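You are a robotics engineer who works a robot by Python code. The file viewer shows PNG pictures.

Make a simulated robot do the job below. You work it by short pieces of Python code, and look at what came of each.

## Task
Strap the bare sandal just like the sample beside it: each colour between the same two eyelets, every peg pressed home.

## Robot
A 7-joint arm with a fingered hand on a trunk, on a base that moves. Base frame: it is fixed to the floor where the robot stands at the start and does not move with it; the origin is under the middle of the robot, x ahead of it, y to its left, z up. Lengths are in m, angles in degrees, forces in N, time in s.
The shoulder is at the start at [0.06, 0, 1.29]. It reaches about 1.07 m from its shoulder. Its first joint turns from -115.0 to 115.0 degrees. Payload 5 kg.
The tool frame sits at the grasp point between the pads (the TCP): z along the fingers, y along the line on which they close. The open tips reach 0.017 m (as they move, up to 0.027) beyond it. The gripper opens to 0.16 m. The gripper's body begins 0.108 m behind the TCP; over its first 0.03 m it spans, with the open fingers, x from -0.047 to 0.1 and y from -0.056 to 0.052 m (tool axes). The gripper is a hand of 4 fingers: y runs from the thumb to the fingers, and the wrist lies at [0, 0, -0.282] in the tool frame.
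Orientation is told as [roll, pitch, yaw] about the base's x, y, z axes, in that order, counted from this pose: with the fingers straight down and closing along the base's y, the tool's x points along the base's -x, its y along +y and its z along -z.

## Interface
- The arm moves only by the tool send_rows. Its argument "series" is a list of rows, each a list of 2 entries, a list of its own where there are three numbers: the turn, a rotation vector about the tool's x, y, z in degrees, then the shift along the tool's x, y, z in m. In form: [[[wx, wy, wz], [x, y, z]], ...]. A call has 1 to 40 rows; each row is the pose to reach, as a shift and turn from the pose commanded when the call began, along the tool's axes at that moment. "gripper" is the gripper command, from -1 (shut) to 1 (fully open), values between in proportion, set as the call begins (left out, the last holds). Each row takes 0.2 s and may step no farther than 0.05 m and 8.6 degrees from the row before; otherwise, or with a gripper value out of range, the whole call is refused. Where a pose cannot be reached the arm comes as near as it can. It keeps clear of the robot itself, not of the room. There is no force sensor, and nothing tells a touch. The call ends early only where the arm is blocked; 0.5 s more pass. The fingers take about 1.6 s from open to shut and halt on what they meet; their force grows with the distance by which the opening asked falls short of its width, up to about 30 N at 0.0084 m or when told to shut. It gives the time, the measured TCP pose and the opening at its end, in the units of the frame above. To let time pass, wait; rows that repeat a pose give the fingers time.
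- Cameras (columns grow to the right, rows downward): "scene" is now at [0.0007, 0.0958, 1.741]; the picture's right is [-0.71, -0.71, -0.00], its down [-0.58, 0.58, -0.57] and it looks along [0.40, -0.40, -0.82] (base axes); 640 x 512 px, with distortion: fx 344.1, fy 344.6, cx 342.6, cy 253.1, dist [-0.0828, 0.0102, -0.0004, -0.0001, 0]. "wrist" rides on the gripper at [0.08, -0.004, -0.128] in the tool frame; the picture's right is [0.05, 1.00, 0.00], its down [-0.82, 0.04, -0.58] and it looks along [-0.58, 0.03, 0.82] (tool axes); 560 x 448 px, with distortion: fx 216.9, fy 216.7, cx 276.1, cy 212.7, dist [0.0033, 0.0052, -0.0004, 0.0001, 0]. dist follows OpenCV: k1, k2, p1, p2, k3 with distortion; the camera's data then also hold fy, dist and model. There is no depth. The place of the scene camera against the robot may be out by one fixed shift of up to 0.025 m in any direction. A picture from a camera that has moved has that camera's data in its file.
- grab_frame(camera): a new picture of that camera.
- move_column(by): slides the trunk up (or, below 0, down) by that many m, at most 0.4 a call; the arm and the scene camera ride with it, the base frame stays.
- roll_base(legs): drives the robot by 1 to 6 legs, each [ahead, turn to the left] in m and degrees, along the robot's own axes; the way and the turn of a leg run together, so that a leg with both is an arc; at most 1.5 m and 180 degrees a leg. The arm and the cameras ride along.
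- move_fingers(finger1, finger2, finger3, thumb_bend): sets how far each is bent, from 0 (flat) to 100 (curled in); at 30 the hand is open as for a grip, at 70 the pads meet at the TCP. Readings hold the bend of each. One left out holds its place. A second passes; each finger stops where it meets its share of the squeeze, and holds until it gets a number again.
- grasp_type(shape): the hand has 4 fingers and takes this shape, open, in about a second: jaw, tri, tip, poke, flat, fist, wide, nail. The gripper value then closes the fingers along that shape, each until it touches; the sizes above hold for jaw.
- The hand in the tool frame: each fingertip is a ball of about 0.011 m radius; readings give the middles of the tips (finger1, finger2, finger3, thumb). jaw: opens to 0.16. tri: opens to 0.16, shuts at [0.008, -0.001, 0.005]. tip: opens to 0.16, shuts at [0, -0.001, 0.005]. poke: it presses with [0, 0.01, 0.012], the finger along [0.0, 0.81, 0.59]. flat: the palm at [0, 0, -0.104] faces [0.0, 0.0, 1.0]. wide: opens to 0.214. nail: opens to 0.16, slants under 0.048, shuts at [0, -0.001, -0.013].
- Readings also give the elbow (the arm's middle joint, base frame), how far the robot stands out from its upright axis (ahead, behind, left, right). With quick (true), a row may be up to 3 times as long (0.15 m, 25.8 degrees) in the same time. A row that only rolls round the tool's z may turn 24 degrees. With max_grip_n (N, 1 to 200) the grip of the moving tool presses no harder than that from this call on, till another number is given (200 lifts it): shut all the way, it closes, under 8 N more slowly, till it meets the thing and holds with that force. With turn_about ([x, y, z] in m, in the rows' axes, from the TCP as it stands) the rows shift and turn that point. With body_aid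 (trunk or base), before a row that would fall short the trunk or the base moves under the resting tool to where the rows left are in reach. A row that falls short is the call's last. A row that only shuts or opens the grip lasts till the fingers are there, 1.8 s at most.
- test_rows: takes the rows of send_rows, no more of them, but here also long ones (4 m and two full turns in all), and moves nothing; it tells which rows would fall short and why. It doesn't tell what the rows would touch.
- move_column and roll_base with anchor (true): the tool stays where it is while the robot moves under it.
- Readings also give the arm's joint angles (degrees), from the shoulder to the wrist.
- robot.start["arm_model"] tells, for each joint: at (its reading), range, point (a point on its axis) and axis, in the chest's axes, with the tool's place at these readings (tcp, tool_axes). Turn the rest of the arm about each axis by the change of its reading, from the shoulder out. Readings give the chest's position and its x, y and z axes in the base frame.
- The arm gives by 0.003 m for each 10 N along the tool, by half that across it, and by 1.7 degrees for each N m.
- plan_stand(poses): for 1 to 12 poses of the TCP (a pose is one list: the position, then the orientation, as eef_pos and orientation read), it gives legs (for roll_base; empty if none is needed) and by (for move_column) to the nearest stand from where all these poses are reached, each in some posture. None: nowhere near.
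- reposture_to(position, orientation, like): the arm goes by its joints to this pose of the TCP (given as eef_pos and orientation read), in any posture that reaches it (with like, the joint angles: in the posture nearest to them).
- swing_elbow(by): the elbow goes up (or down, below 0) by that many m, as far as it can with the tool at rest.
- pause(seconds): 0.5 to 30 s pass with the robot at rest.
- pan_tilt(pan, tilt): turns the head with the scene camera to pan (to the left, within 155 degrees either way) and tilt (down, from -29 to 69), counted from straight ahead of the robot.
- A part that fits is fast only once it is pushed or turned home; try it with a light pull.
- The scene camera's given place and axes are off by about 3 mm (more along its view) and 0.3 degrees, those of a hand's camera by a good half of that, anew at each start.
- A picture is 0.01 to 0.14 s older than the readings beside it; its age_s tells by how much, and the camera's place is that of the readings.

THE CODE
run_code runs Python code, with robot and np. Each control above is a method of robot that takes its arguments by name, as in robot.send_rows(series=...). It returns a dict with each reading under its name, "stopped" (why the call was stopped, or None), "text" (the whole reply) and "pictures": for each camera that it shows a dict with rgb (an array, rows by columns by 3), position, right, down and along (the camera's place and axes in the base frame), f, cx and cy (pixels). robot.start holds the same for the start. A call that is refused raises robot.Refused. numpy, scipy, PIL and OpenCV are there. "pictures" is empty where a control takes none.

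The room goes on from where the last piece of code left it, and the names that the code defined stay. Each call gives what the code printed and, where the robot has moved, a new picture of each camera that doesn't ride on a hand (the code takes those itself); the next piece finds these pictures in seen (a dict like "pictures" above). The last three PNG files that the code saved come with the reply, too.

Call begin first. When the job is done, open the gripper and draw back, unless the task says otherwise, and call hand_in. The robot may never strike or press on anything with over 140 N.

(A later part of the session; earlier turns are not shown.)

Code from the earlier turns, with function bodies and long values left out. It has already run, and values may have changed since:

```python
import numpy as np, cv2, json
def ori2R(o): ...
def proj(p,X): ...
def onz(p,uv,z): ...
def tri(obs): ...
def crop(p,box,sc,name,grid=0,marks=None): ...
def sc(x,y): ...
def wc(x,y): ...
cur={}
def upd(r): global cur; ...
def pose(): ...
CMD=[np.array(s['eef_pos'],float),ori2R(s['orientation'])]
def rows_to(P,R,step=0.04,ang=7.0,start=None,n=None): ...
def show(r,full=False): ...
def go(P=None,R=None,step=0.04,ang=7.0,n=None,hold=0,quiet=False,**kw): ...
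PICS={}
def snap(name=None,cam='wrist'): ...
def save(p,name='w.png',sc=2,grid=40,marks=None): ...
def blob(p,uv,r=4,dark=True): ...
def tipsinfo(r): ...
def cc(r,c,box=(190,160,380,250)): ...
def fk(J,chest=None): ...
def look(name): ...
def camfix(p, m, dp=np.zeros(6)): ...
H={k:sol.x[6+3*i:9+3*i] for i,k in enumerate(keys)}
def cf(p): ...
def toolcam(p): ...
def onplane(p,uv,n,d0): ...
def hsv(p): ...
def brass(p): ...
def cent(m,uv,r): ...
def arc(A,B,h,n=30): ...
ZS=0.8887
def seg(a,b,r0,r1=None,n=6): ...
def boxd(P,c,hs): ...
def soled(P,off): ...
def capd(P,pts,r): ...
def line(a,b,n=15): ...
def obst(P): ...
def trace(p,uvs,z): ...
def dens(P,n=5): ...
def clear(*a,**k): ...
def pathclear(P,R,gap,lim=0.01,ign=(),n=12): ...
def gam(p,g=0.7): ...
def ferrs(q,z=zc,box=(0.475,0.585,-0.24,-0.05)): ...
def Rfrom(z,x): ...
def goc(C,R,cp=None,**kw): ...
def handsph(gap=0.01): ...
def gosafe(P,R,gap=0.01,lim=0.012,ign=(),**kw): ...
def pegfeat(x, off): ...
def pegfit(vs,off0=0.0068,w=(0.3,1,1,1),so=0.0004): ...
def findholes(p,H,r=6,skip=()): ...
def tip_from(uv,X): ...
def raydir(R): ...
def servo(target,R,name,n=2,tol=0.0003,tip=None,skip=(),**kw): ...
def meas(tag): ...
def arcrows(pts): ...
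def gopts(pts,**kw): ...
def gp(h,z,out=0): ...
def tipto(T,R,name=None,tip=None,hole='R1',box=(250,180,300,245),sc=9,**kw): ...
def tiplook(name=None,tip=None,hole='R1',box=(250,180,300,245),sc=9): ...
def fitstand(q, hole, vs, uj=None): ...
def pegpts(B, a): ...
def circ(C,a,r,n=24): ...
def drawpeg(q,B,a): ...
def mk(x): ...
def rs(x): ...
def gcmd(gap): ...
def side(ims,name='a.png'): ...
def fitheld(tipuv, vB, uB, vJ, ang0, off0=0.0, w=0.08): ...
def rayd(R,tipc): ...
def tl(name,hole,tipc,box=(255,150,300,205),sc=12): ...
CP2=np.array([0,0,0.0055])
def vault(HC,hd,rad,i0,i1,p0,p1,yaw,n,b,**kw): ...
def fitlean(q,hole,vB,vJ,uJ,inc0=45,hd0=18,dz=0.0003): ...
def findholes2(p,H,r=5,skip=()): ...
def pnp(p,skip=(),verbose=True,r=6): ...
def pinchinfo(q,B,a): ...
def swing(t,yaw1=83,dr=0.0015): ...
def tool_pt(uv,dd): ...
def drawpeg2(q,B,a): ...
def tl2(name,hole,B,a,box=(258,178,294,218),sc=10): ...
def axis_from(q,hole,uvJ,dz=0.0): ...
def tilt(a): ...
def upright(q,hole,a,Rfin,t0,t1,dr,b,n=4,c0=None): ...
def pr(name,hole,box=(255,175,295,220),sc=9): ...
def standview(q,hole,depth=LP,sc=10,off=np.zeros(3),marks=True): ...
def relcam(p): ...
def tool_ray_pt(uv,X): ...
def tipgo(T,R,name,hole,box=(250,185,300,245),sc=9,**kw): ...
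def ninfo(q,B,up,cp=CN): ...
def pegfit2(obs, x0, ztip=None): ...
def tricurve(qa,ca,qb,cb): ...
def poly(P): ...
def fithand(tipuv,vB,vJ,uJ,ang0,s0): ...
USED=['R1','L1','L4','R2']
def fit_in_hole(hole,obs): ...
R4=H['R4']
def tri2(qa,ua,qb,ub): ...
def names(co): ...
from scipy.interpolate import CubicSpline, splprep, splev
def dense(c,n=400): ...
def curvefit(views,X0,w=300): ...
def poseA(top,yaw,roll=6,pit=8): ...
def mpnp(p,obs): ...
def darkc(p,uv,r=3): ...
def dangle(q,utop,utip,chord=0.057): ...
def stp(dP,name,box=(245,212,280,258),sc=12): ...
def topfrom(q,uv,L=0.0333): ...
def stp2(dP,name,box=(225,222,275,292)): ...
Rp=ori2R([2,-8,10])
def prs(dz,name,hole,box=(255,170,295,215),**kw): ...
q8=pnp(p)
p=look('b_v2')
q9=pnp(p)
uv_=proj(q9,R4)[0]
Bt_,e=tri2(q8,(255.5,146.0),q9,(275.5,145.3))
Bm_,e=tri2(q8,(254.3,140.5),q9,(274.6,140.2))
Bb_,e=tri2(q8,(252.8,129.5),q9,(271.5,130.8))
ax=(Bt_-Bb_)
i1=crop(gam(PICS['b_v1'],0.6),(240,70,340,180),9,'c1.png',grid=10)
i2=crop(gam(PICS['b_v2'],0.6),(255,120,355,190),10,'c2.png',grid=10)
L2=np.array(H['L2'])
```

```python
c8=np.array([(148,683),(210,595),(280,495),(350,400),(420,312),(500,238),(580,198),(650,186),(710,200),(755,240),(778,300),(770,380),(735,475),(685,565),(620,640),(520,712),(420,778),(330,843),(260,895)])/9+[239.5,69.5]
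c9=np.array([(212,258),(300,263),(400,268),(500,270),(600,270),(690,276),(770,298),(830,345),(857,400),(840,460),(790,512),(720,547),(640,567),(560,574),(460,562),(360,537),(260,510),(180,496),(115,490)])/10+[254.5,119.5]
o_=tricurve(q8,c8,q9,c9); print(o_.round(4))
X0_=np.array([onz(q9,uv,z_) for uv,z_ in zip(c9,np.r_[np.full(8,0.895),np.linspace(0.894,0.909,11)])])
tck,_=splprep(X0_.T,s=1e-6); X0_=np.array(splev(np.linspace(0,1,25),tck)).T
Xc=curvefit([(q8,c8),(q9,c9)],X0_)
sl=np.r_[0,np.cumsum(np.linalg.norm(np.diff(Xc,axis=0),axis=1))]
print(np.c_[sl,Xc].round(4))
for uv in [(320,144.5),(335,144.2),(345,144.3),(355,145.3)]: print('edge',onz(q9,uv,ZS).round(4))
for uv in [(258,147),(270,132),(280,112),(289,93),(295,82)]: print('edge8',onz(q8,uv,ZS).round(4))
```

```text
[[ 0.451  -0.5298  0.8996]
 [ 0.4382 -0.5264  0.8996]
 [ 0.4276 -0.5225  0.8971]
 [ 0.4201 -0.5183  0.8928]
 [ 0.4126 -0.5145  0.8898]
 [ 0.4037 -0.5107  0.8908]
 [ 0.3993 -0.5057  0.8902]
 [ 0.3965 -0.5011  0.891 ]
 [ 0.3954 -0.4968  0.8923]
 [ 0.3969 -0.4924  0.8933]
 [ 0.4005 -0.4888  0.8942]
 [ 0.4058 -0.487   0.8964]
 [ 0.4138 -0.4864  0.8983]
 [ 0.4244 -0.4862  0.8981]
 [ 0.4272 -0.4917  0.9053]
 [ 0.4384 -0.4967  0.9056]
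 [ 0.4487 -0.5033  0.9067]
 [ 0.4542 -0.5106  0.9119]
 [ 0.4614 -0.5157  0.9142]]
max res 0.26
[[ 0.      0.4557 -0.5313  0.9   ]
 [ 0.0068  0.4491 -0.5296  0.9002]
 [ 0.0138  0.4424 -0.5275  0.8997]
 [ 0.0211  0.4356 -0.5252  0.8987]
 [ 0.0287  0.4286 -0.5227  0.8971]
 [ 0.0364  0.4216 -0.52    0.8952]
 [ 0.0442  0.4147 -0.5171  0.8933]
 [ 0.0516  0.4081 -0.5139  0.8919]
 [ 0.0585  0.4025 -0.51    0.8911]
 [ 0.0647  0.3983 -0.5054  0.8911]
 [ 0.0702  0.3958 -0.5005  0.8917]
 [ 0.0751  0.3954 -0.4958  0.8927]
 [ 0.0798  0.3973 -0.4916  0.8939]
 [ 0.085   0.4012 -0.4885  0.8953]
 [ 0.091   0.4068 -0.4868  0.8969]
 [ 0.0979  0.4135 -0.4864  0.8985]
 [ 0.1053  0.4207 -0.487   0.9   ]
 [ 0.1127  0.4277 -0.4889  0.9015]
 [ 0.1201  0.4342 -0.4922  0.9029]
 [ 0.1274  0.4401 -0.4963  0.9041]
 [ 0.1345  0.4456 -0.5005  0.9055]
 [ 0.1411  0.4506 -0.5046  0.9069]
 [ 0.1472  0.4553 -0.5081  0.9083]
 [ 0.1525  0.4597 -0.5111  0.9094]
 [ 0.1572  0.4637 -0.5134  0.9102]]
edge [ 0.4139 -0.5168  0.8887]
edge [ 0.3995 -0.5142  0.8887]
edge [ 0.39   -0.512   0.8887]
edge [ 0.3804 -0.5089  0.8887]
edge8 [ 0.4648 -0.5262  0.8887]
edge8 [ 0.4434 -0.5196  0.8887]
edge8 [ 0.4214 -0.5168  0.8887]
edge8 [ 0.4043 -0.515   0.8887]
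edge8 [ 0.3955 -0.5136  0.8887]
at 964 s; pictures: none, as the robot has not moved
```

```python
C=np.array([0.419,-0.5188,0.8938])
for o_ in ([27,0,-22],[27,10,-20],[27,-10,-20],[22,0,-20]):
    R=ori2R(o_); print(o_,clear(C-R@CP2,R,0.012)[:5],'|',clear(C-R@CP2,R,0.002)[:3])
Btop=L2+[0,0,0.033]
for yaw in (5,20,35,50):
  for pit in (10,20):
    for rol in (10,20):
        R=ori2R([rol,pit,yaw]); P=Btop-R@np.array([-0.038,0,0.016])
        print(yaw,pit,rol,P.round(3),[x for x in clear(P,R,0.004) if x[0]<10])
```

```text
[27, 0, -22] [(1.4, 'f2', 'sole'), (5.7, 'th', 'handle'), (10.5, 'f3', 'red'), (10.5, 'th', 'boards'), (10.6, 'th', 'sole')] | [(-0.9, 'f2', 'sole'), (6.2, 'th', 'sole'), (9.4, 'th', 'handle')]
[27, 10, -20] [(-0.2, 'f3', 'red'), (1.3, 'f2', 'sole'), (5.5, 'th', 'handle'), (10.4, 'th', 'sole'), (10.6, 'th', 'boards')] | [(-1.0, 'f2', 'sole'), (-0.2, 'f3', 'red'), (6.2, 'th', 'sole')]
[27, -10, -20] [(1.3, 'f2', 'sole'), (5.5, 'th', 'handle'), (10.6, 'th', 'boards'), (10.9, 'th', 'sole'), (18.3, 'th', 'bench')] | [(-1.0, 'f2', 'sole'), (6.5, 'th', 'sole'), (9.3, 'th', 'handle')]
[22, 0, -20] [(0.0, 'f2', 'sole'), (8.4, 'th', 'handle'), (10.6, 'f3', 'red'), (11.2, 'th', 'sole'), (12.1, 'th', 'boards')] | [(-1.9, 'f2', 'sole'), (6.7, 'th', 'sole'), (10.6, 'f3', 'red')]
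5 10 10 [ 0.508 -0.47   0.944] [(-12.0, 'f3', 'sstraps'), (2.3, 'th', 'red')]
5 10 20 [ 0.509 -0.473  0.943] [(-2.0, 'f3', 'sstraps'), (-0.9, 'th', 'red')]
5 20 10 [ 0.513 -0.47   0.95 ] [(-31.6, 'wrist', 'wall'), (-10.2, 'f3', 'sstraps'), (3.9, 'th', 'red')]
5 20 20 [ 0.513 -0.472  0.949] [(-40.6, 'wrist', 'wall'), (1.2, 'f3', 'sstraps'), (3.7, 'th', 'red')]
20 10 10 [ 0.511 -0.479  0.944] [(-10.8, 'f3', 'sstraps'), (7.4, 'f2', 'red'), (9.4, 'th', 'red')]
20 10 20 [ 0.512 -0.481  0.943] [(-12.8, 'wrist', 'wall'), (-0.1, 'f3', 'sstraps'), (4.8, 'th', 'red'), (6.8, 'f2', 'red')]
20 20 10 [ 0.515 -0.477  0.95 ] [(-38.4, 'wrist', 'wall'), (-7.6, 'f3', 'sstraps')]
20 20 20 [ 0.516 -0.48   0.949] [(-62.1, 'wrist', 'wall'), (-0.7, 'f3', 'sstraps')]
35 10 10 [ 0.516 -0.486  0.944] [(3.6, 'f3', 'sstraps'), (3.8, 'f2', 'red'), (4.0, 'wrist', 'wall')]
35 10 20 [ 0.517 -0.489  0.943] [(-34.6, 'wrist', 'wall'), (4.3, 'f2', 'red'), (5.2, 'th', 'white'), (9.3, 'th', 'red')]
35 20 10 [ 0.519 -0.484  0.95 ] [(-38.5, 'wrist', 'wall'), (-1.2, 'f3', 'sstraps'), (6.8, 'f2', 'red'), (8.1, 'th', 'white')]
35 20 20 [ 0.521 -0.486  0.949] [(-75.1, 'wrist', 'wall'), (-1.2, 'palm', 'wall'), (3.3, 'th', 'white'), (5.5, 'f3', 'sstraps'), (7.9, 'f2', 'red')]
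50 10 10 [ 0.523 -0.493  0.944] [(-1.3, 'wrist', 'wall'), (0.3, 'th', 'white'), (3.0, 'f2', 'red')]
50 10 20 [ 0.525 -0.494  0.943] [(-49.9, 'wrist', 'wall'), (-6.4, 'th', 'white'), (5.9, 'f2', 'red'), (7.8, 'palm', 'wall')]
50 20 10 [ 0.525 -0.489  0.95 ] [(-31.7, 'wrist', 'wall'), (0.7, 'th', 'white'), (8.0, 'f2', 'red')]
50 20 20 [ 0.527 -0.491  0.949] [(-78.9, 'wrist', 'wall'), (-7.2, 'palm', 'wall'), (-5.9, 'th', 'white')]
at 964 s; pictures: none, as the robot has not moved
```

```python
C=np.array([0.438,-0.5262,0.8985])
for o_ in ([-8,0,161],[-4,0,161],[-6,-10,161],[-6,10,161]):
    R=ori2R(o_); print(o_,clear(C-R@CP2,R,0.012)[:5])
for yaw in (170,180,190):
  for pit in (-8,0,10):
    for rol in (0,8):
        R=ori2R([rol,pit,yaw]); P=Btop-R@np.array([0.018,0,0.007])
        print(yaw,pit,rol,P.round(3),[x for x in clear(P,R,0.004) if x[0]<12])
gosafe(np.array([0.425,-0.515,0.975]),[-6,0,161],gap=0.024,step=0.012,ang=6,lim=0.006)
p=look('b_v3'); q10=pnp(p); save(p,'w.png')
```

```text
[-8, 0, 161] [(-1.0, 'f1', 'block'), (-1.0, 'f3', 'block'), (0.9, 'th', 'sole'), (14.2, 'f2', 'handle'), (17.4, 'f2', 'sole')]
[-4, 0, 161] [(-0.4, 'th', 'sole'), (6.0, 'f1', 'block'), (6.0, 'f3', 'block'), (15.4, 'f2', 'handle'), (17.4, 'th', 'red')]
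[-6, -10, 161] [(-2.6, 'f1', 'block'), (0.2, 'th', 'sole'), (7.8, 'f3', 'block'), (9.2, 'th', 'red'), (14.9, 'f2', 'handle')]
[-6, 10, 161] [(-2.6, 'f3', 'block'), (0.2, 'th', 'sole'), (7.8, 'f1', 'block'), (14.9, 'f2', 'handle'), (17.7, 'f2', 'sole')]
170 -8 0 [ 0.526 -0.461  0.931] []
170 -8 8 [ 0.526 -0.46   0.931] [(8.4, 'th', 'sstraps')]
170 0 0 [ 0.525 -0.461  0.929] [(8.5, 'f2', 'red')]
170 0 8 [ 0.525 -0.46   0.929] [(6.3, 'th', 'sstraps'), (10.9, 'f2', 'red')]
170 10 0 [ 0.524 -0.461  0.926] [(1.5, 'f2', 'red')]
170 10 8 [ 0.524 -0.46   0.925] [(3.8, 'f2', 'red'), (4.0, 'th', 'sstraps')]
180 -8 0 [ 0.526 -0.464  0.931] [(10.5, 'f1', 'white')]
180 -8 8 [ 0.526 -0.463  0.931] [(9.7, 'th', 'sstraps')]
180 0 0 [ 0.525 -0.464  0.929] []
180 0 8 [ 0.525 -0.463  0.929] [(9.9, 'th', 'sstraps')]
180 10 0 [ 0.524 -0.464  0.926] [(7.1, 'f2', 'red')]
180 10 8 [ 0.524 -0.463  0.925] [(8.3, 'f2', 'red'), (11.5, 'th', 'sstraps')]
190 -8 0 [ 0.526 -0.467  0.931] [(8.2, 'f1', 'white')]
190 -8 8 [ 0.526 -0.466  0.931] [(11.2, 'f1', 'white')]
190 0 0 [ 0.525 -0.467  0.929] [(8.8, 'f1', 'white')]
190 0 8 [ 0.525 -0.466  0.929] []
190 10 0 [ 0.524 -0.467  0.926] [(10.2, 'f1', 'white'), (11.2, 'f2', 'red')]
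190 10 8 [ 0.524 -0.467  0.925] []
t 967.9 pos [0.4267, -0.515, 0.9744] ori [-5.8, -0.2, 161.2] gap 0.0234 stop None | err mm [ 1.7  0.  -0.6] [-0.1  0.3  0.2] J [21.9, 62.6, -62.1, 79.0, 30.5, 91.8, -7.3]
t 968.5 pos [0.4252, -0.5155, 0.9742] ori [-5.8, -0.1, 161.1] gap 0.0234 stop None | err mm [ 0.2 -0.5 -0.8] [-0.2  0.2  0.1] J [22.0, 62.6, -62.1, 79.0, 30.5, 91.8, -7.2]
  pnp ['R3', 'L3', 'L2'] d mm [ 0.17  0.13 -0.94] deg [-0.02  0.02 -0.08] max res 0.06
at 968 s; pictures: scene, w.png
```

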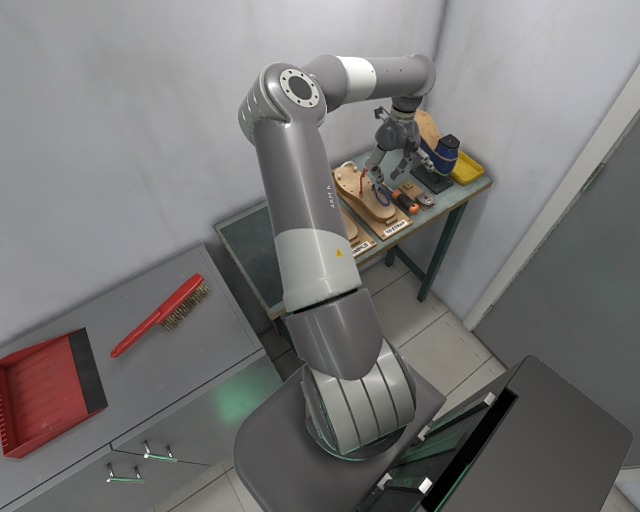

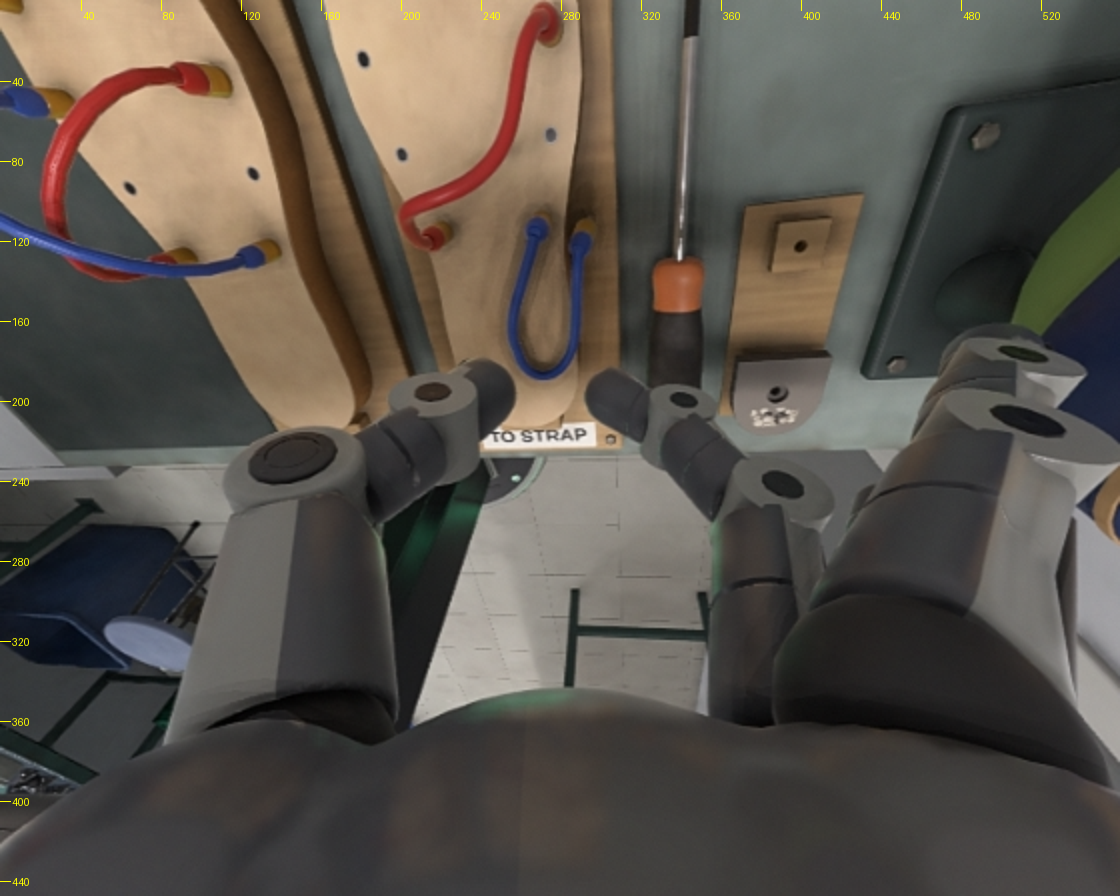

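```python
crop(gam(PICS['b_v3'],0.6),(248,100,308,195),11,'c1.png',grid=5)
crop(gam(PICS['b_v3'],0.7),(355,88,440,222),7,'c2.png',grid=10)
crop(gam(PICS['b_h10'],0.7),(5,20,155,222),5,'c3.png',grid=10)
```

```text
at 968 s; pictures: c1.png, c2.png, c3.png
```

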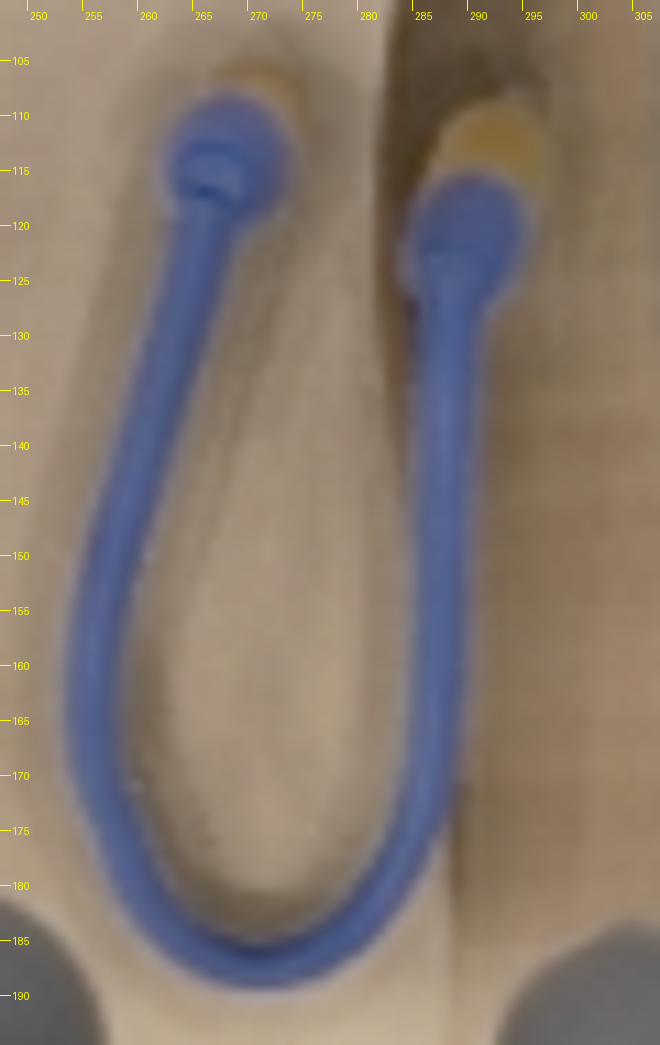

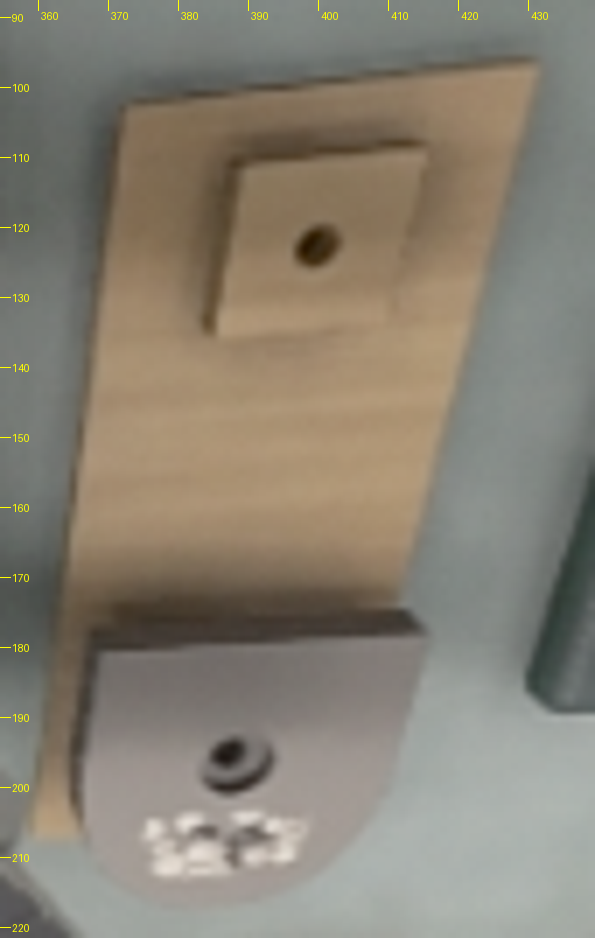

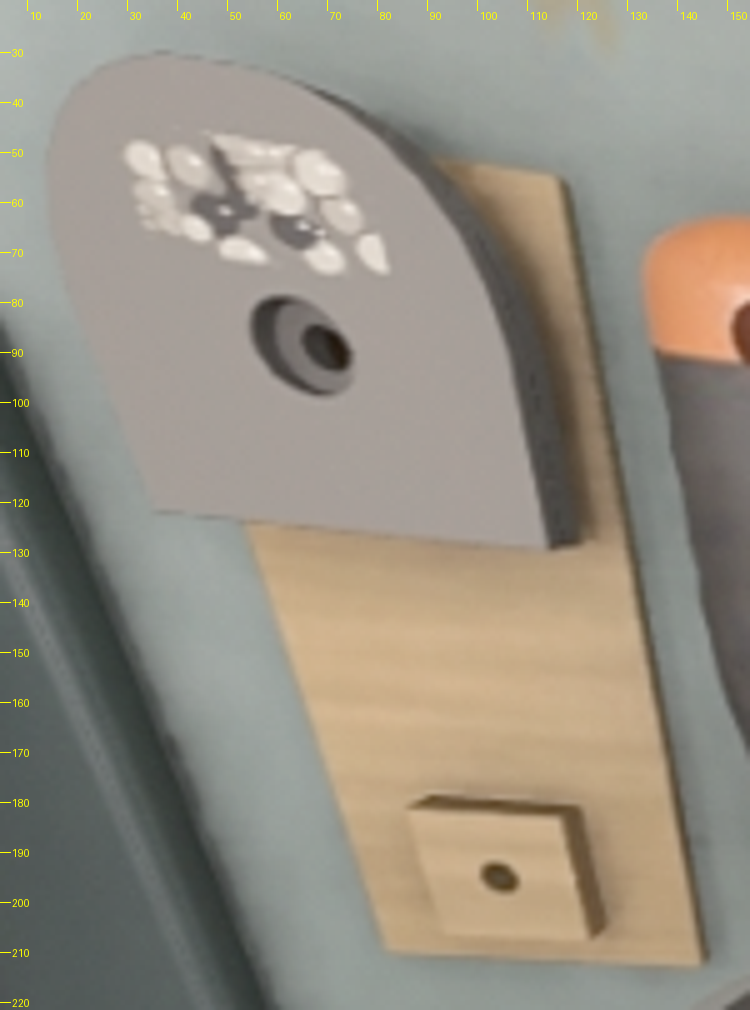

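```python
c10=np.array([(447,262),(445,350),(444,450),(442,560),(438,680),(425,790),(393,875),(335,940),(265,968),(190,945),(132,880),(100,790),(92,690),(105,580),(135,460),(170,340),(200,230),(213,175)])/11+[247.5,99.5]
for a_,b_,n_ in [(q8,(255.5,146.0),'q8'),(q9,(275.5,145.3),'q9')]:
    print(n_,tri2(a_,b_,q10,(288.2,123.6)))
print('A top',tri2(q9,(265.8,168.5),q10,(266.8,115.6)),tri2(q8,(268.2,169.2),q10,(266.8,115.6)))
Xc=curvefit([(q8,c8),(q9,c9),(q10,c10)],Xc,w=1000)
sl=np.r_[0,np.cumsum(np.linalg.norm(np.diff(Xc,axis=0),axis=1))]
print(np.c_[sl,Xc].round(4))
qh=PICS['b_h10']
print('lug hole',tri2(q10,(399.7,122.6),qh,(104.3,195.0)))
print('heel near-left',tri2(q10,(368.3,180.5),qh,(114.3,129.2)),'right',tri2(q10,(415.3,178),qh,(35.5,121.7)),'hole',tri2(q10,(388.3,196.3),qh,(64.8,88.5)))
print('plate',tri2(q10,(372.3,102.5),qh,(144.5,212.5)))
```

```text
q8 (array([ 0.45584796, -0.52920148,  0.89611387]), np.float64(0.892003785296579))
q9 (array([ 0.45585507, -0.52878089,  0.89583382]), np.float64(0.19187167024323687))
A top (array([ 0.46880403, -0.51427738,  0.90917784]), np.float64(0.6602942196865583)) (array([ 0.46901351, -0.51446488,  0.90872359]), np.float64(0.13685411667973685))
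max res 0.48
[[ 0.      0.459  -0.5297  0.8952]
 [ 0.0118  0.4476 -0.5266  0.8952]
 [ 0.0225  0.4373 -0.5237  0.8948]
 [ 0.0322  0.428  -0.5211  0.8941]
 [ 0.0409  0.4197 -0.5185  0.8933]
 [ 0.0486  0.4126 -0.5159  0.8924]
 [ 0.0553  0.4066 -0.5129  0.8916]
 [ 0.0611  0.4019 -0.5095  0.8912]
 [ 0.0662  0.3984 -0.5057  0.8912]
 [ 0.0708  0.3962 -0.5018  0.8916]
 [ 0.0748  0.3953 -0.4979  0.8922]
 [ 0.0786  0.3958 -0.4942  0.8931]
 [ 0.0824  0.3977 -0.4911  0.8941]
 [ 0.0865  0.4009 -0.4887  0.8952]
 [ 0.0913  0.4052 -0.4871  0.8965]
 [ 0.0967  0.4104 -0.4864  0.8978]
 [ 0.1026  0.4162 -0.4864  0.8991]
 [ 0.109   0.4223 -0.4873  0.9003]
 [ 0.1156  0.4286 -0.4891  0.9013]
 [ 0.1224  0.4348 -0.4919  0.9021]
 [ 0.1295  0.441  -0.4954  0.9026]
 [ 0.1369  0.4471 -0.4994  0.9033]
 [ 0.1444  0.4532 -0.5036  0.9043]
 [ 0.1521  0.4594 -0.5079  0.9058]
 [ 0.16    0.4657 -0.5123  0.9078]]
lug hole (array([ 0.4209815 , -0.63326748,  0.86113808]), np.float64(1.2919715716016695))
heel near-left (array([ 0.36809881, -0.59937975,  0.87054536]), np.float64(1.8088213352732)) right (array([ 0.36047761, -0.64702988,  0.87150828]), np.float64(1.57829347318925)) hole (array([ 0.34166767, -0.62044469,  0.8697698 ]), np.float64(1.789074775389474))
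plate (array([ 0.44484577, -0.61041397,  0.85347311]), np.float64(1.4546706116675763))
at 968 s; pictures: none, as the robot has not moved
```

```python
CM=np.array([0,-0.0015,0.0063])
C=np.array([0.433,-0.5225,0.8955]); Rg=ori2R([-14,0,168])
print(clear(C-Rg@CM,Rg,0.01))
P=C-Rg@CM
for nm,t in [('f1',[0.03,0.124,-0.0145]),('f3',[-0.03,0.124,-0.0145]),('f1x',[0.03,0.10,0.0015]),('f3x',[-0.03,0.10,0.0015]),('th',[0,-0.0175,0.0052]),('thc',[0,-0.0145,0.0052])]: print(nm,(P+Rg@np.array(t)).round(4))
print('stand base',[onz(q10,uv,0.862).round(3) for uv in [(475,54),(431,186)]])
go(P+[0,0,0.045],Rg,step=0.012,ang=5,gripper=-0.88,hold=2)
p=look('b_k0'); q=pnp(p); bq=q['P']-CMD[0]; print(bq); tipsinfo(cur)
go(P-bq+[0,0,0.017],Rg,step=0.006)
p=look('b_k1'); q=pnp(p); bq=q['P']-CMD[0]; print(bq)
save(p,'w.png'); crop(gam(p,0.6),(235,135,315,235),9,'c.png',grid=5,marks=[proj(q,x)[0] for x in Xc[:6]]+[proj(q,x)[0] for x in Xc[-6:]])
```

```text
[(-13.9, 'f1', 'block'), (-13.9, 'f3', 'block'), (0.0, 'th', 'sole'), (8.8, 'f1', 'bench'), (8.8, 'f3', 'bench'), (11.1, 'f2', 'handle'), (14.3, 'f2', 'sole'), (17.6, 'f2', 'boards')]
f1 [ 0.436  -0.6528  0.8853]
f3 [ 0.3773 -0.6403  0.8853]
f1x [ 0.4416 -0.6262  0.8756]
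f3x [ 0.3829 -0.6137  0.8756]
th [ 0.4362 -0.5076  0.9004]
thc [ 0.4356 -0.5104  0.8997]
stand base [array([ 0.462, -0.687,  0.862]), array([ 0.341, -0.667,  0.862])]
t 969.7 pos [0.434, -0.5251, 0.9451] ori [-13.9, 0.0, 167.9] gap 0.0096 stop None | err mm [ 1.6  0.3 -1.1] [-0.1  0.  -0.1] J [31.6, 66.6, -54.6, 67.5, 25.8, 100.5, -14.7]
t 970.3 pos [0.4339, -0.525, 0.9454] ori [-13.9, 0.0, 167.9] gap 0.0096 stop None | err mm [ 1.5  0.4 -0.8] [-0.1  0.  -0.1] J [31.5, 66.6, -54.6, 67.5, 25.8, 100.4, -14.7]
  pnp ['R3', 'L3', 'L2'] d mm [-0.86 -0.13  1.24] deg [ 0.02 -0.09 -0.66] max res 0.42
[-0.00060001 -0.00082312  0.00081085]
tip gap 0.0096 bend [3.0, 68.0, 2.0, 68.0] [[0.0301, 0.1221, -0.0132], [0.0005, 0.0142, 0.0066], [-0.0304, 0.1243, -0.014], [-0.0001, -0.0179, 0.004]]
t 971.7 pos [0.4329, -0.5238, 0.9159] ori [-13.9, 0.0, 167.9] gap 0.0096 stop None | err mm [-0.1  0.8 -1.5] [-0.1  0.  -0.1] J [31.8, 68.7, -53.5, 67.8, 28.2, 97.6, -14.0]
t 972.3 pos [0.4331, -0.5237, 0.9162] ori [-13.9, 0.0, 167.9] gap 0.0096 stop None | err mm [ 0.1  0.9 -1.2] [-0.1  0.  -0.1] J [31.8, 68.6, -53.5, 67.9, 28.3, 97.5, -14.0]
  pnp ['R3', 'L3', 'L2'] d mm [-0.32 -0.24  0.58] deg [ 0.01 -0.11 -0.44] max res 0.4
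[-7.61508739e-04 -6.92718721e-04 -3.53854747e-05]
at 972 s; pictures: scene, w.png, c.png
```

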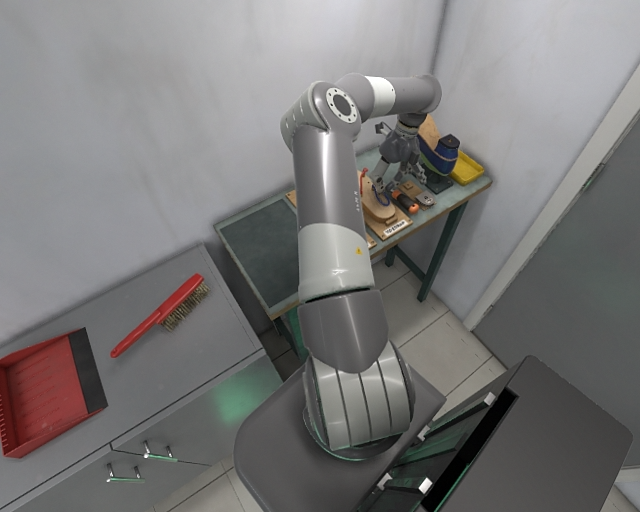

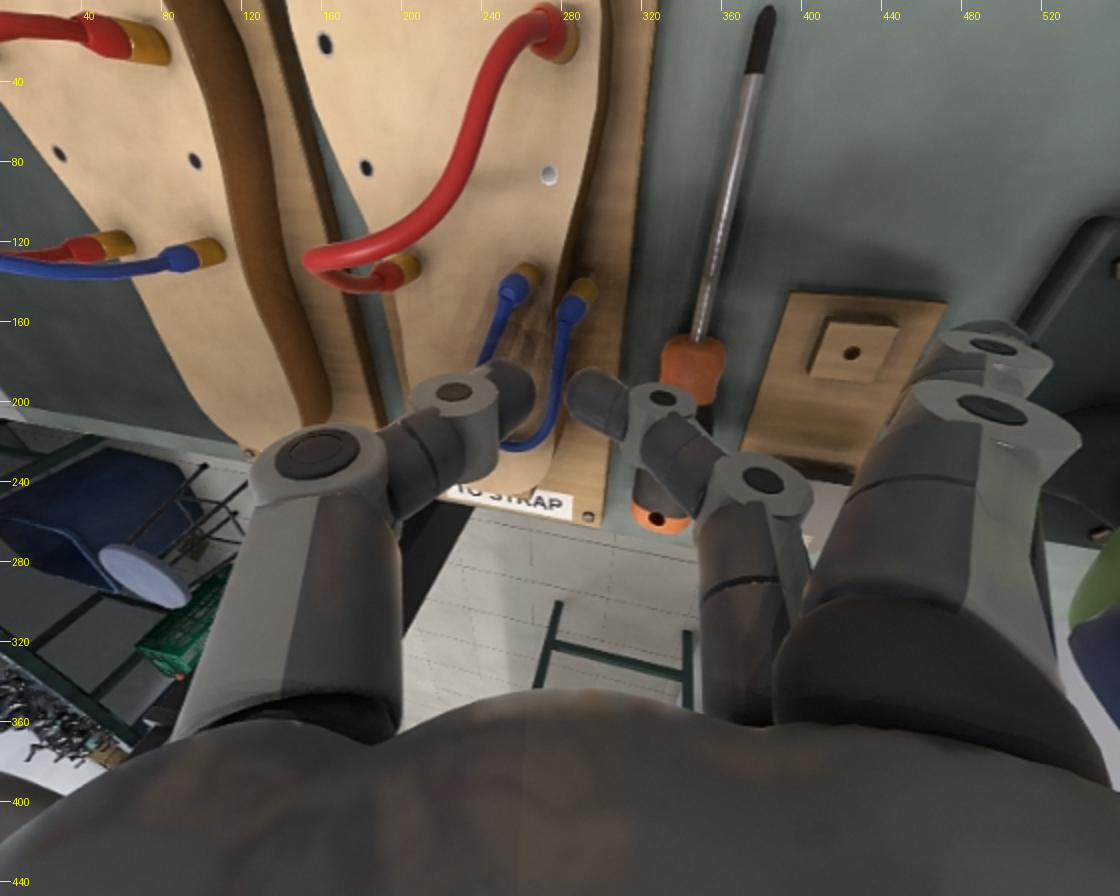

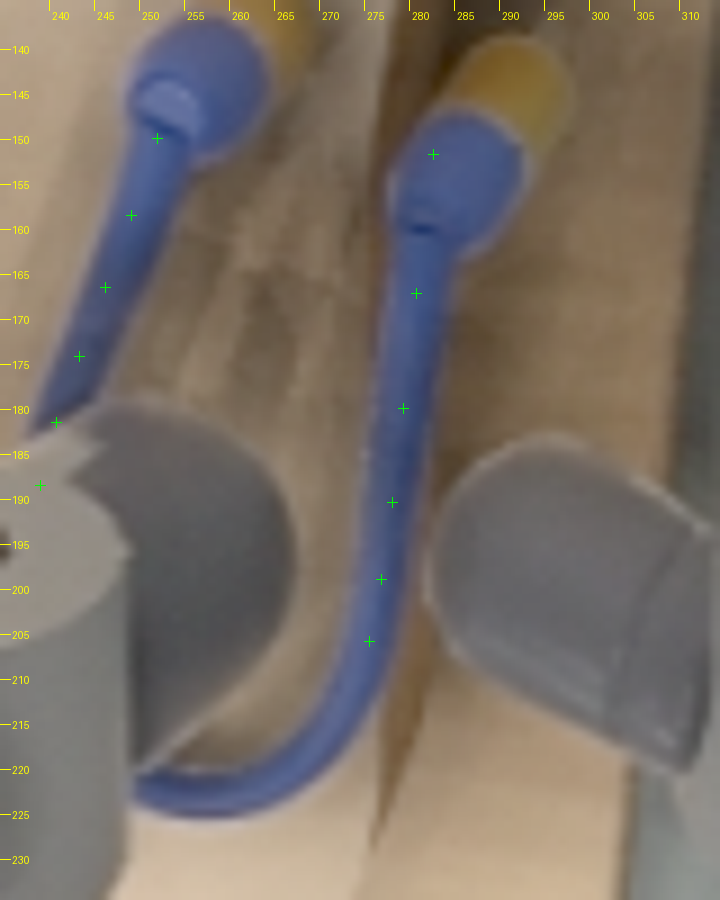

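```python
bq=np.array([-0.0005,-0.0007,-0.0004])
go(P-bq+[0,0,0.006],Rg,step=0.004,quiet=True)
go(P-bq,Rg,step=0.002,quiet=True)
p=look('b_k2'); q=pnp(p,skip=('R3',)); print(((q['P']+q['R']@CM-C)*1000).round(1)); tipsinfo(cur)
save(p,'w.png'); crop(gam(p,0.6),(235,140,315,240),9,'c.png',grid=5,marks=[proj(q,x)[0] for x in Xc[:6]]+[proj(q,q['P']+q['R']@CM)[0]])
```

```text
t 974.8 pos [0.4344, -0.5249, 0.9011] ori [-14.0, 0.1, 167.9] gap 0.0096 stop None | err mm [ 1.5 -0.2 -0.5] [-0.  -0.1 -0.1] J [32.0, 70.1, -53.8, 67.3, 29.6, 97.2, -14.2]
  pnp ['L3', 'L2'] d mm [-0.04 -1.03 -0.08] deg [-0.01 -0.04  0.01] max res 0.05
[ 0.7 -1.3  0. ]
tip gap 0.0096 bend [3.0, 68.0, 2.0, 68.0] [[0.0301, 0.1221, -0.0132], [0.0005, 0.0142, 0.0066], [-0.0304, 0.1243, -0.014], [-0.0001, -0.0179, 0.004]]
at 975 s; pictures: scene, w.png, c.png
```

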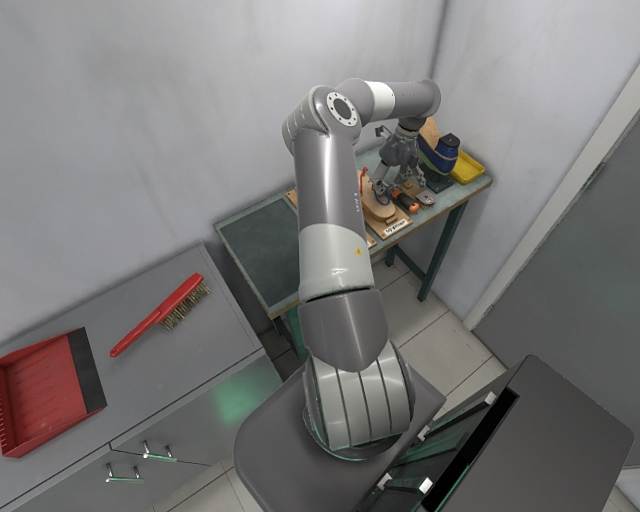

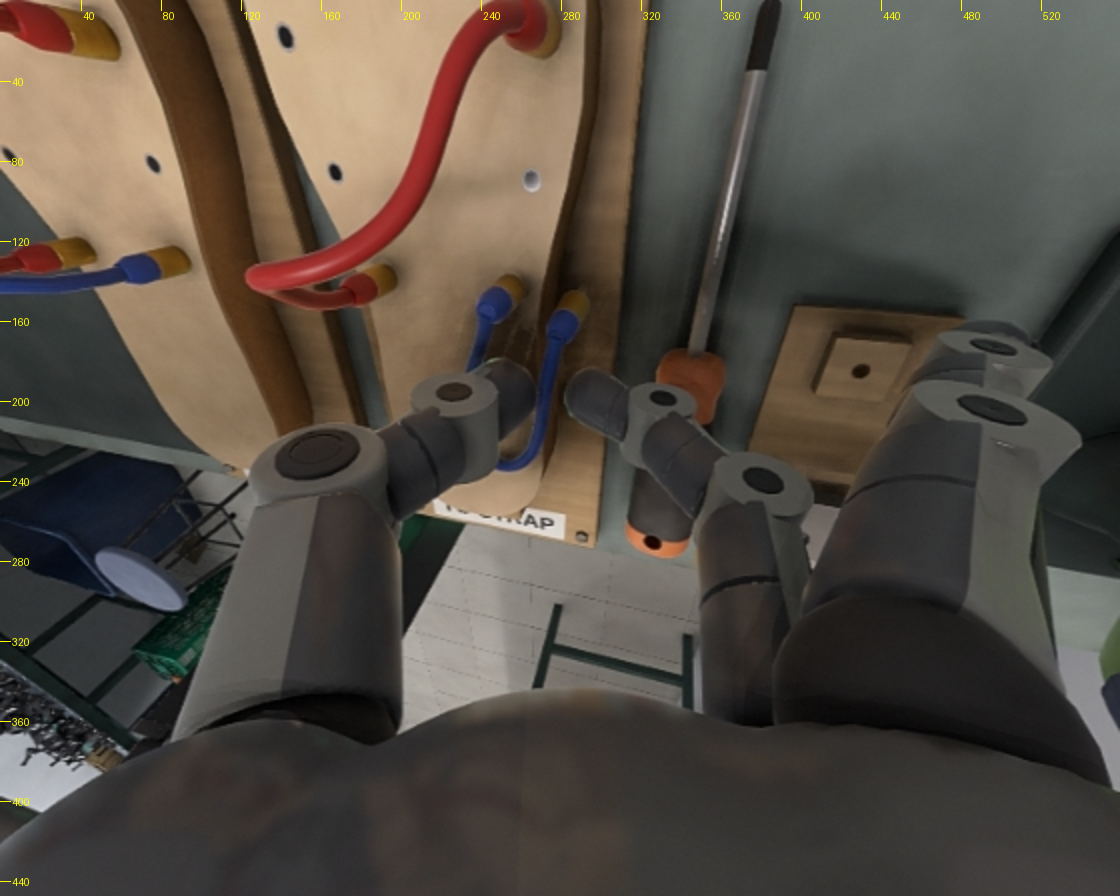

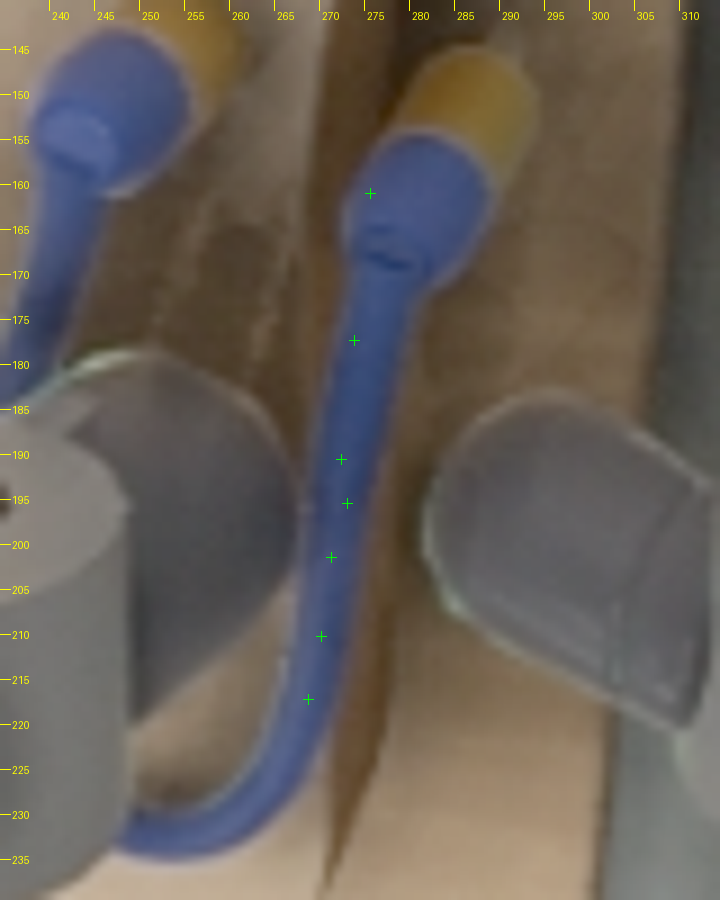

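```python
go(CMD[0]+np.array([0,0.0009,-0.0007]),Rg,n=2,quiet=True)
go(CMD[0],Rg,n=1,hold=6,gripper=-1,max_grip_n=5); tipsinfo(cur)
p=look('b_k3'); i1=crop(gam(p,0.6),(225,130,315,250),6,'c.png',grid=10)
go(CMD[0]+np.array([0,-0.004,0.015]),Rg,step=0.003,quiet=True)
p=look('b_k4'); i2=crop(gam(p,0.6),(225,130,315,250),6,'c.png',grid=10)
side([i1,i2],'a.png'); save(p,'w.png'); tipsinfo(cur)
```

```text
t 977.9 pos [0.4348, -0.5238, 0.9024] ori [-14.2, 0.2, 168.0] gap 0.0 stop None | err mm [1.9 0.  1.5] [ 0.2 -0.2  0. ] J [31.9, 69.9, -53.7, 67.5, 29.4, 97.4, -14.3]
tip gap 0.0 bend [15.0, 70.0, 23.0, 70.0] [[0.0301, 0.1105, -0.0029], [-0.0003, 0.0104, 0.0062], [-0.0299, 0.0994, 0.0023], [0.0003, -0.0147, 0.0048]]
t 978.5 pos [0.4348, -0.5238, 0.9024] ori [-14.2, 0.2, 168.0] gap 0.0 stop None | err mm [1.9 0.  1.5] [ 0.2 -0.2  0. ] J [31.9, 69.9, -53.7, 67.5, 29.4, 97.4, -14.3]
t 980.8 pos [0.433, -0.5284, 0.9161] ori [-13.9, 0.0, 168.0] gap 0.0 stop None | err mm [ 0.1 -0.6  0.2] [-0.1  0.  -0. ] J [32.2, 69.0, -53.9, 66.9, 28.1, 98.4, -14.2]
tip gap 0.0 bend [23.0, 70.0, 23.0, 70.0] [[0.0297, 0.1003, 0.0018], [-0.0003, 0.0104, 0.0062], [-0.0299, 0.0994, 0.0023], [0.0003, -0.0147, 0.0048]]
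at 981 s; pictures: scene, c.png, a.png, w.png
```

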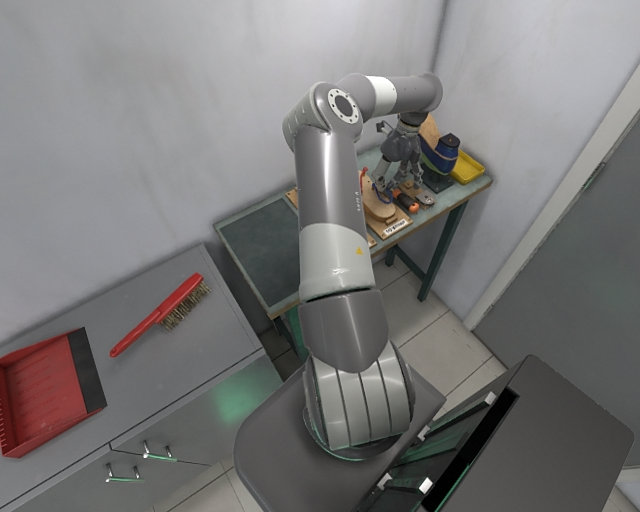

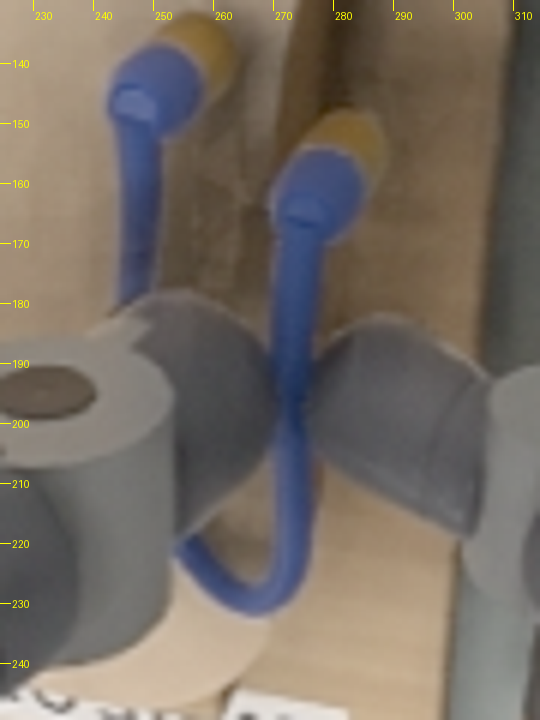

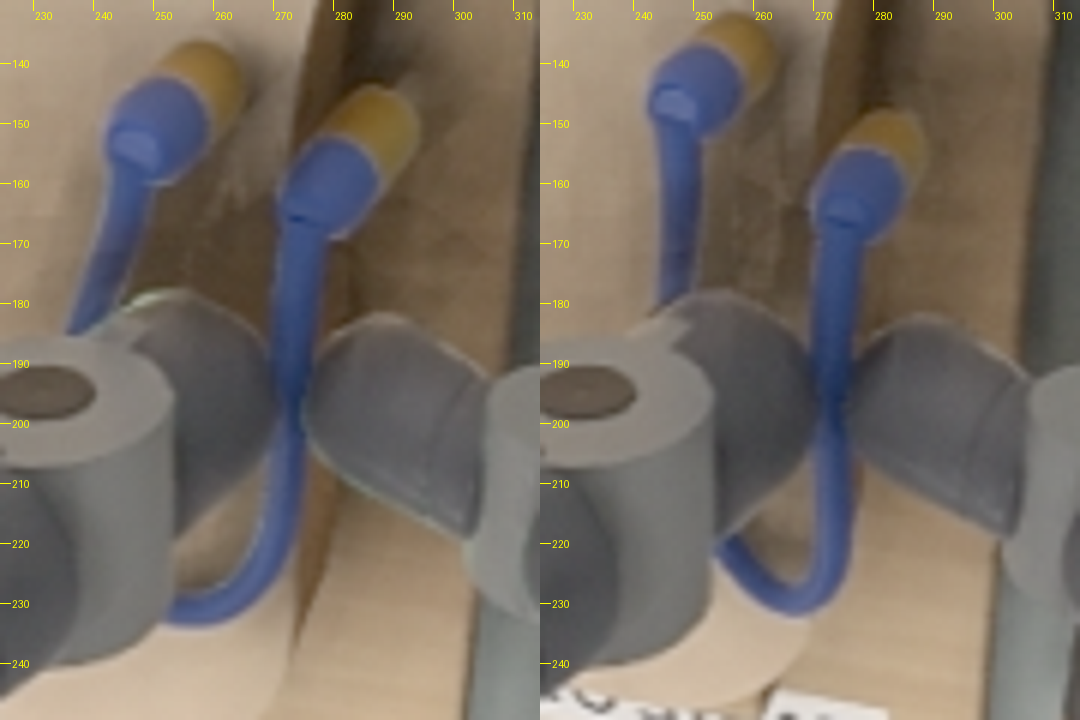

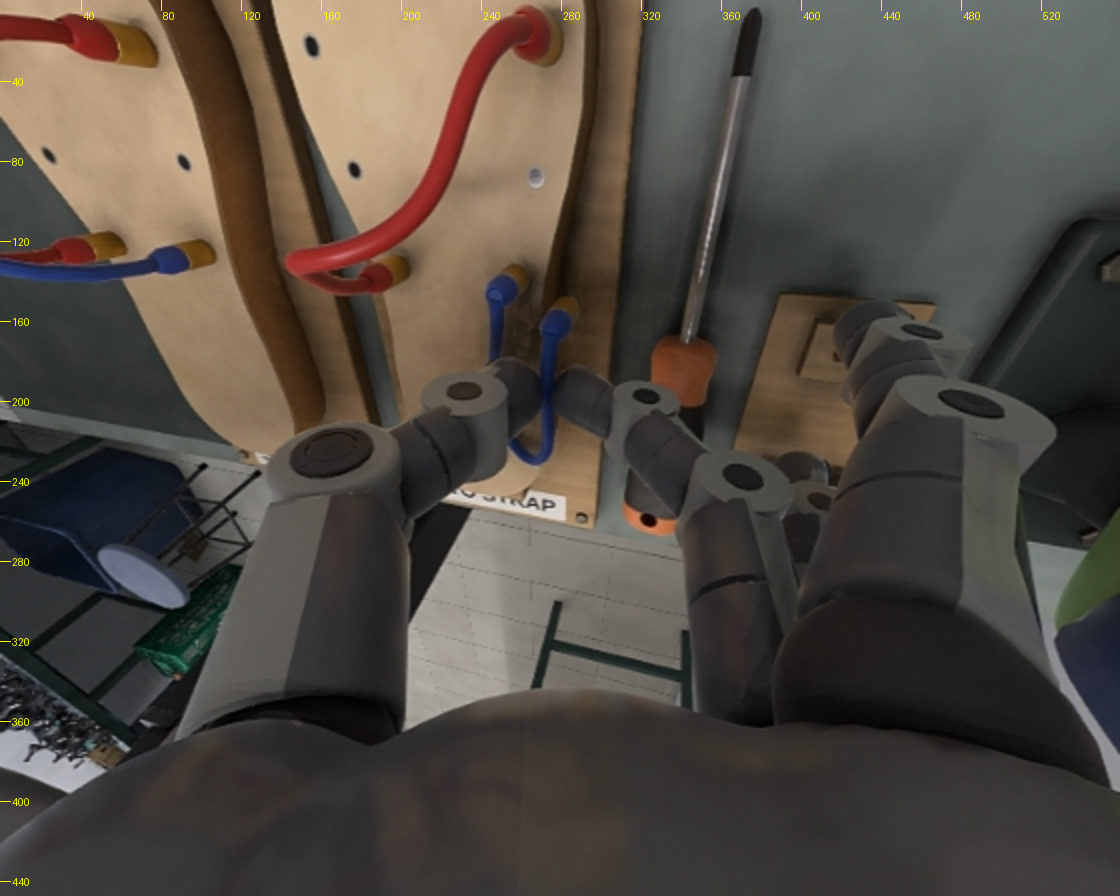

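```python
for P,o_ in [((0.433,-0.525,0.95),[-5,0,170]),((0.443,-0.507,0.99),[0,0,177]),((0.460,-0.487,1.005),[0,0,181])]:
    print(pathclear(np.array(P),ori2R(o_),0.003,ign=('block',)))
    go(np.array(P),o_,step=0.005,ang=2,quiet=True)
p=look('b_k5'); save(p,'w.png'); tipsinfo(cur)
s=snap('s10','scene'); crop(gam(s,0.8),(335,130,435,220),10,'s.png',grid=10)
```

```text
{}
{}
{}
t 988.3 pos [0.4612, -0.4872, 1.0037] ori [-0.2, 0.1, -179.0] gap 0.0 stop None | err mm [ 1.2 -0.2 -1.3] [ 0.2 -0.1  0. ] J [14.4, 57.1, -61.8, 82.5, 27.1, 84.7, -17.4]
tip gap 0.0 bend [23.0, 70.0, 23.0, 70.0] [[0.0297, 0.1003, 0.0018], [-0.0003, 0.0104, 0.0062], [-0.0299, 0.0994, 0.0023], [0.0003, -0.0147, 0.0048]]
at 988 s; pictures: scene, w.png, s.png
```

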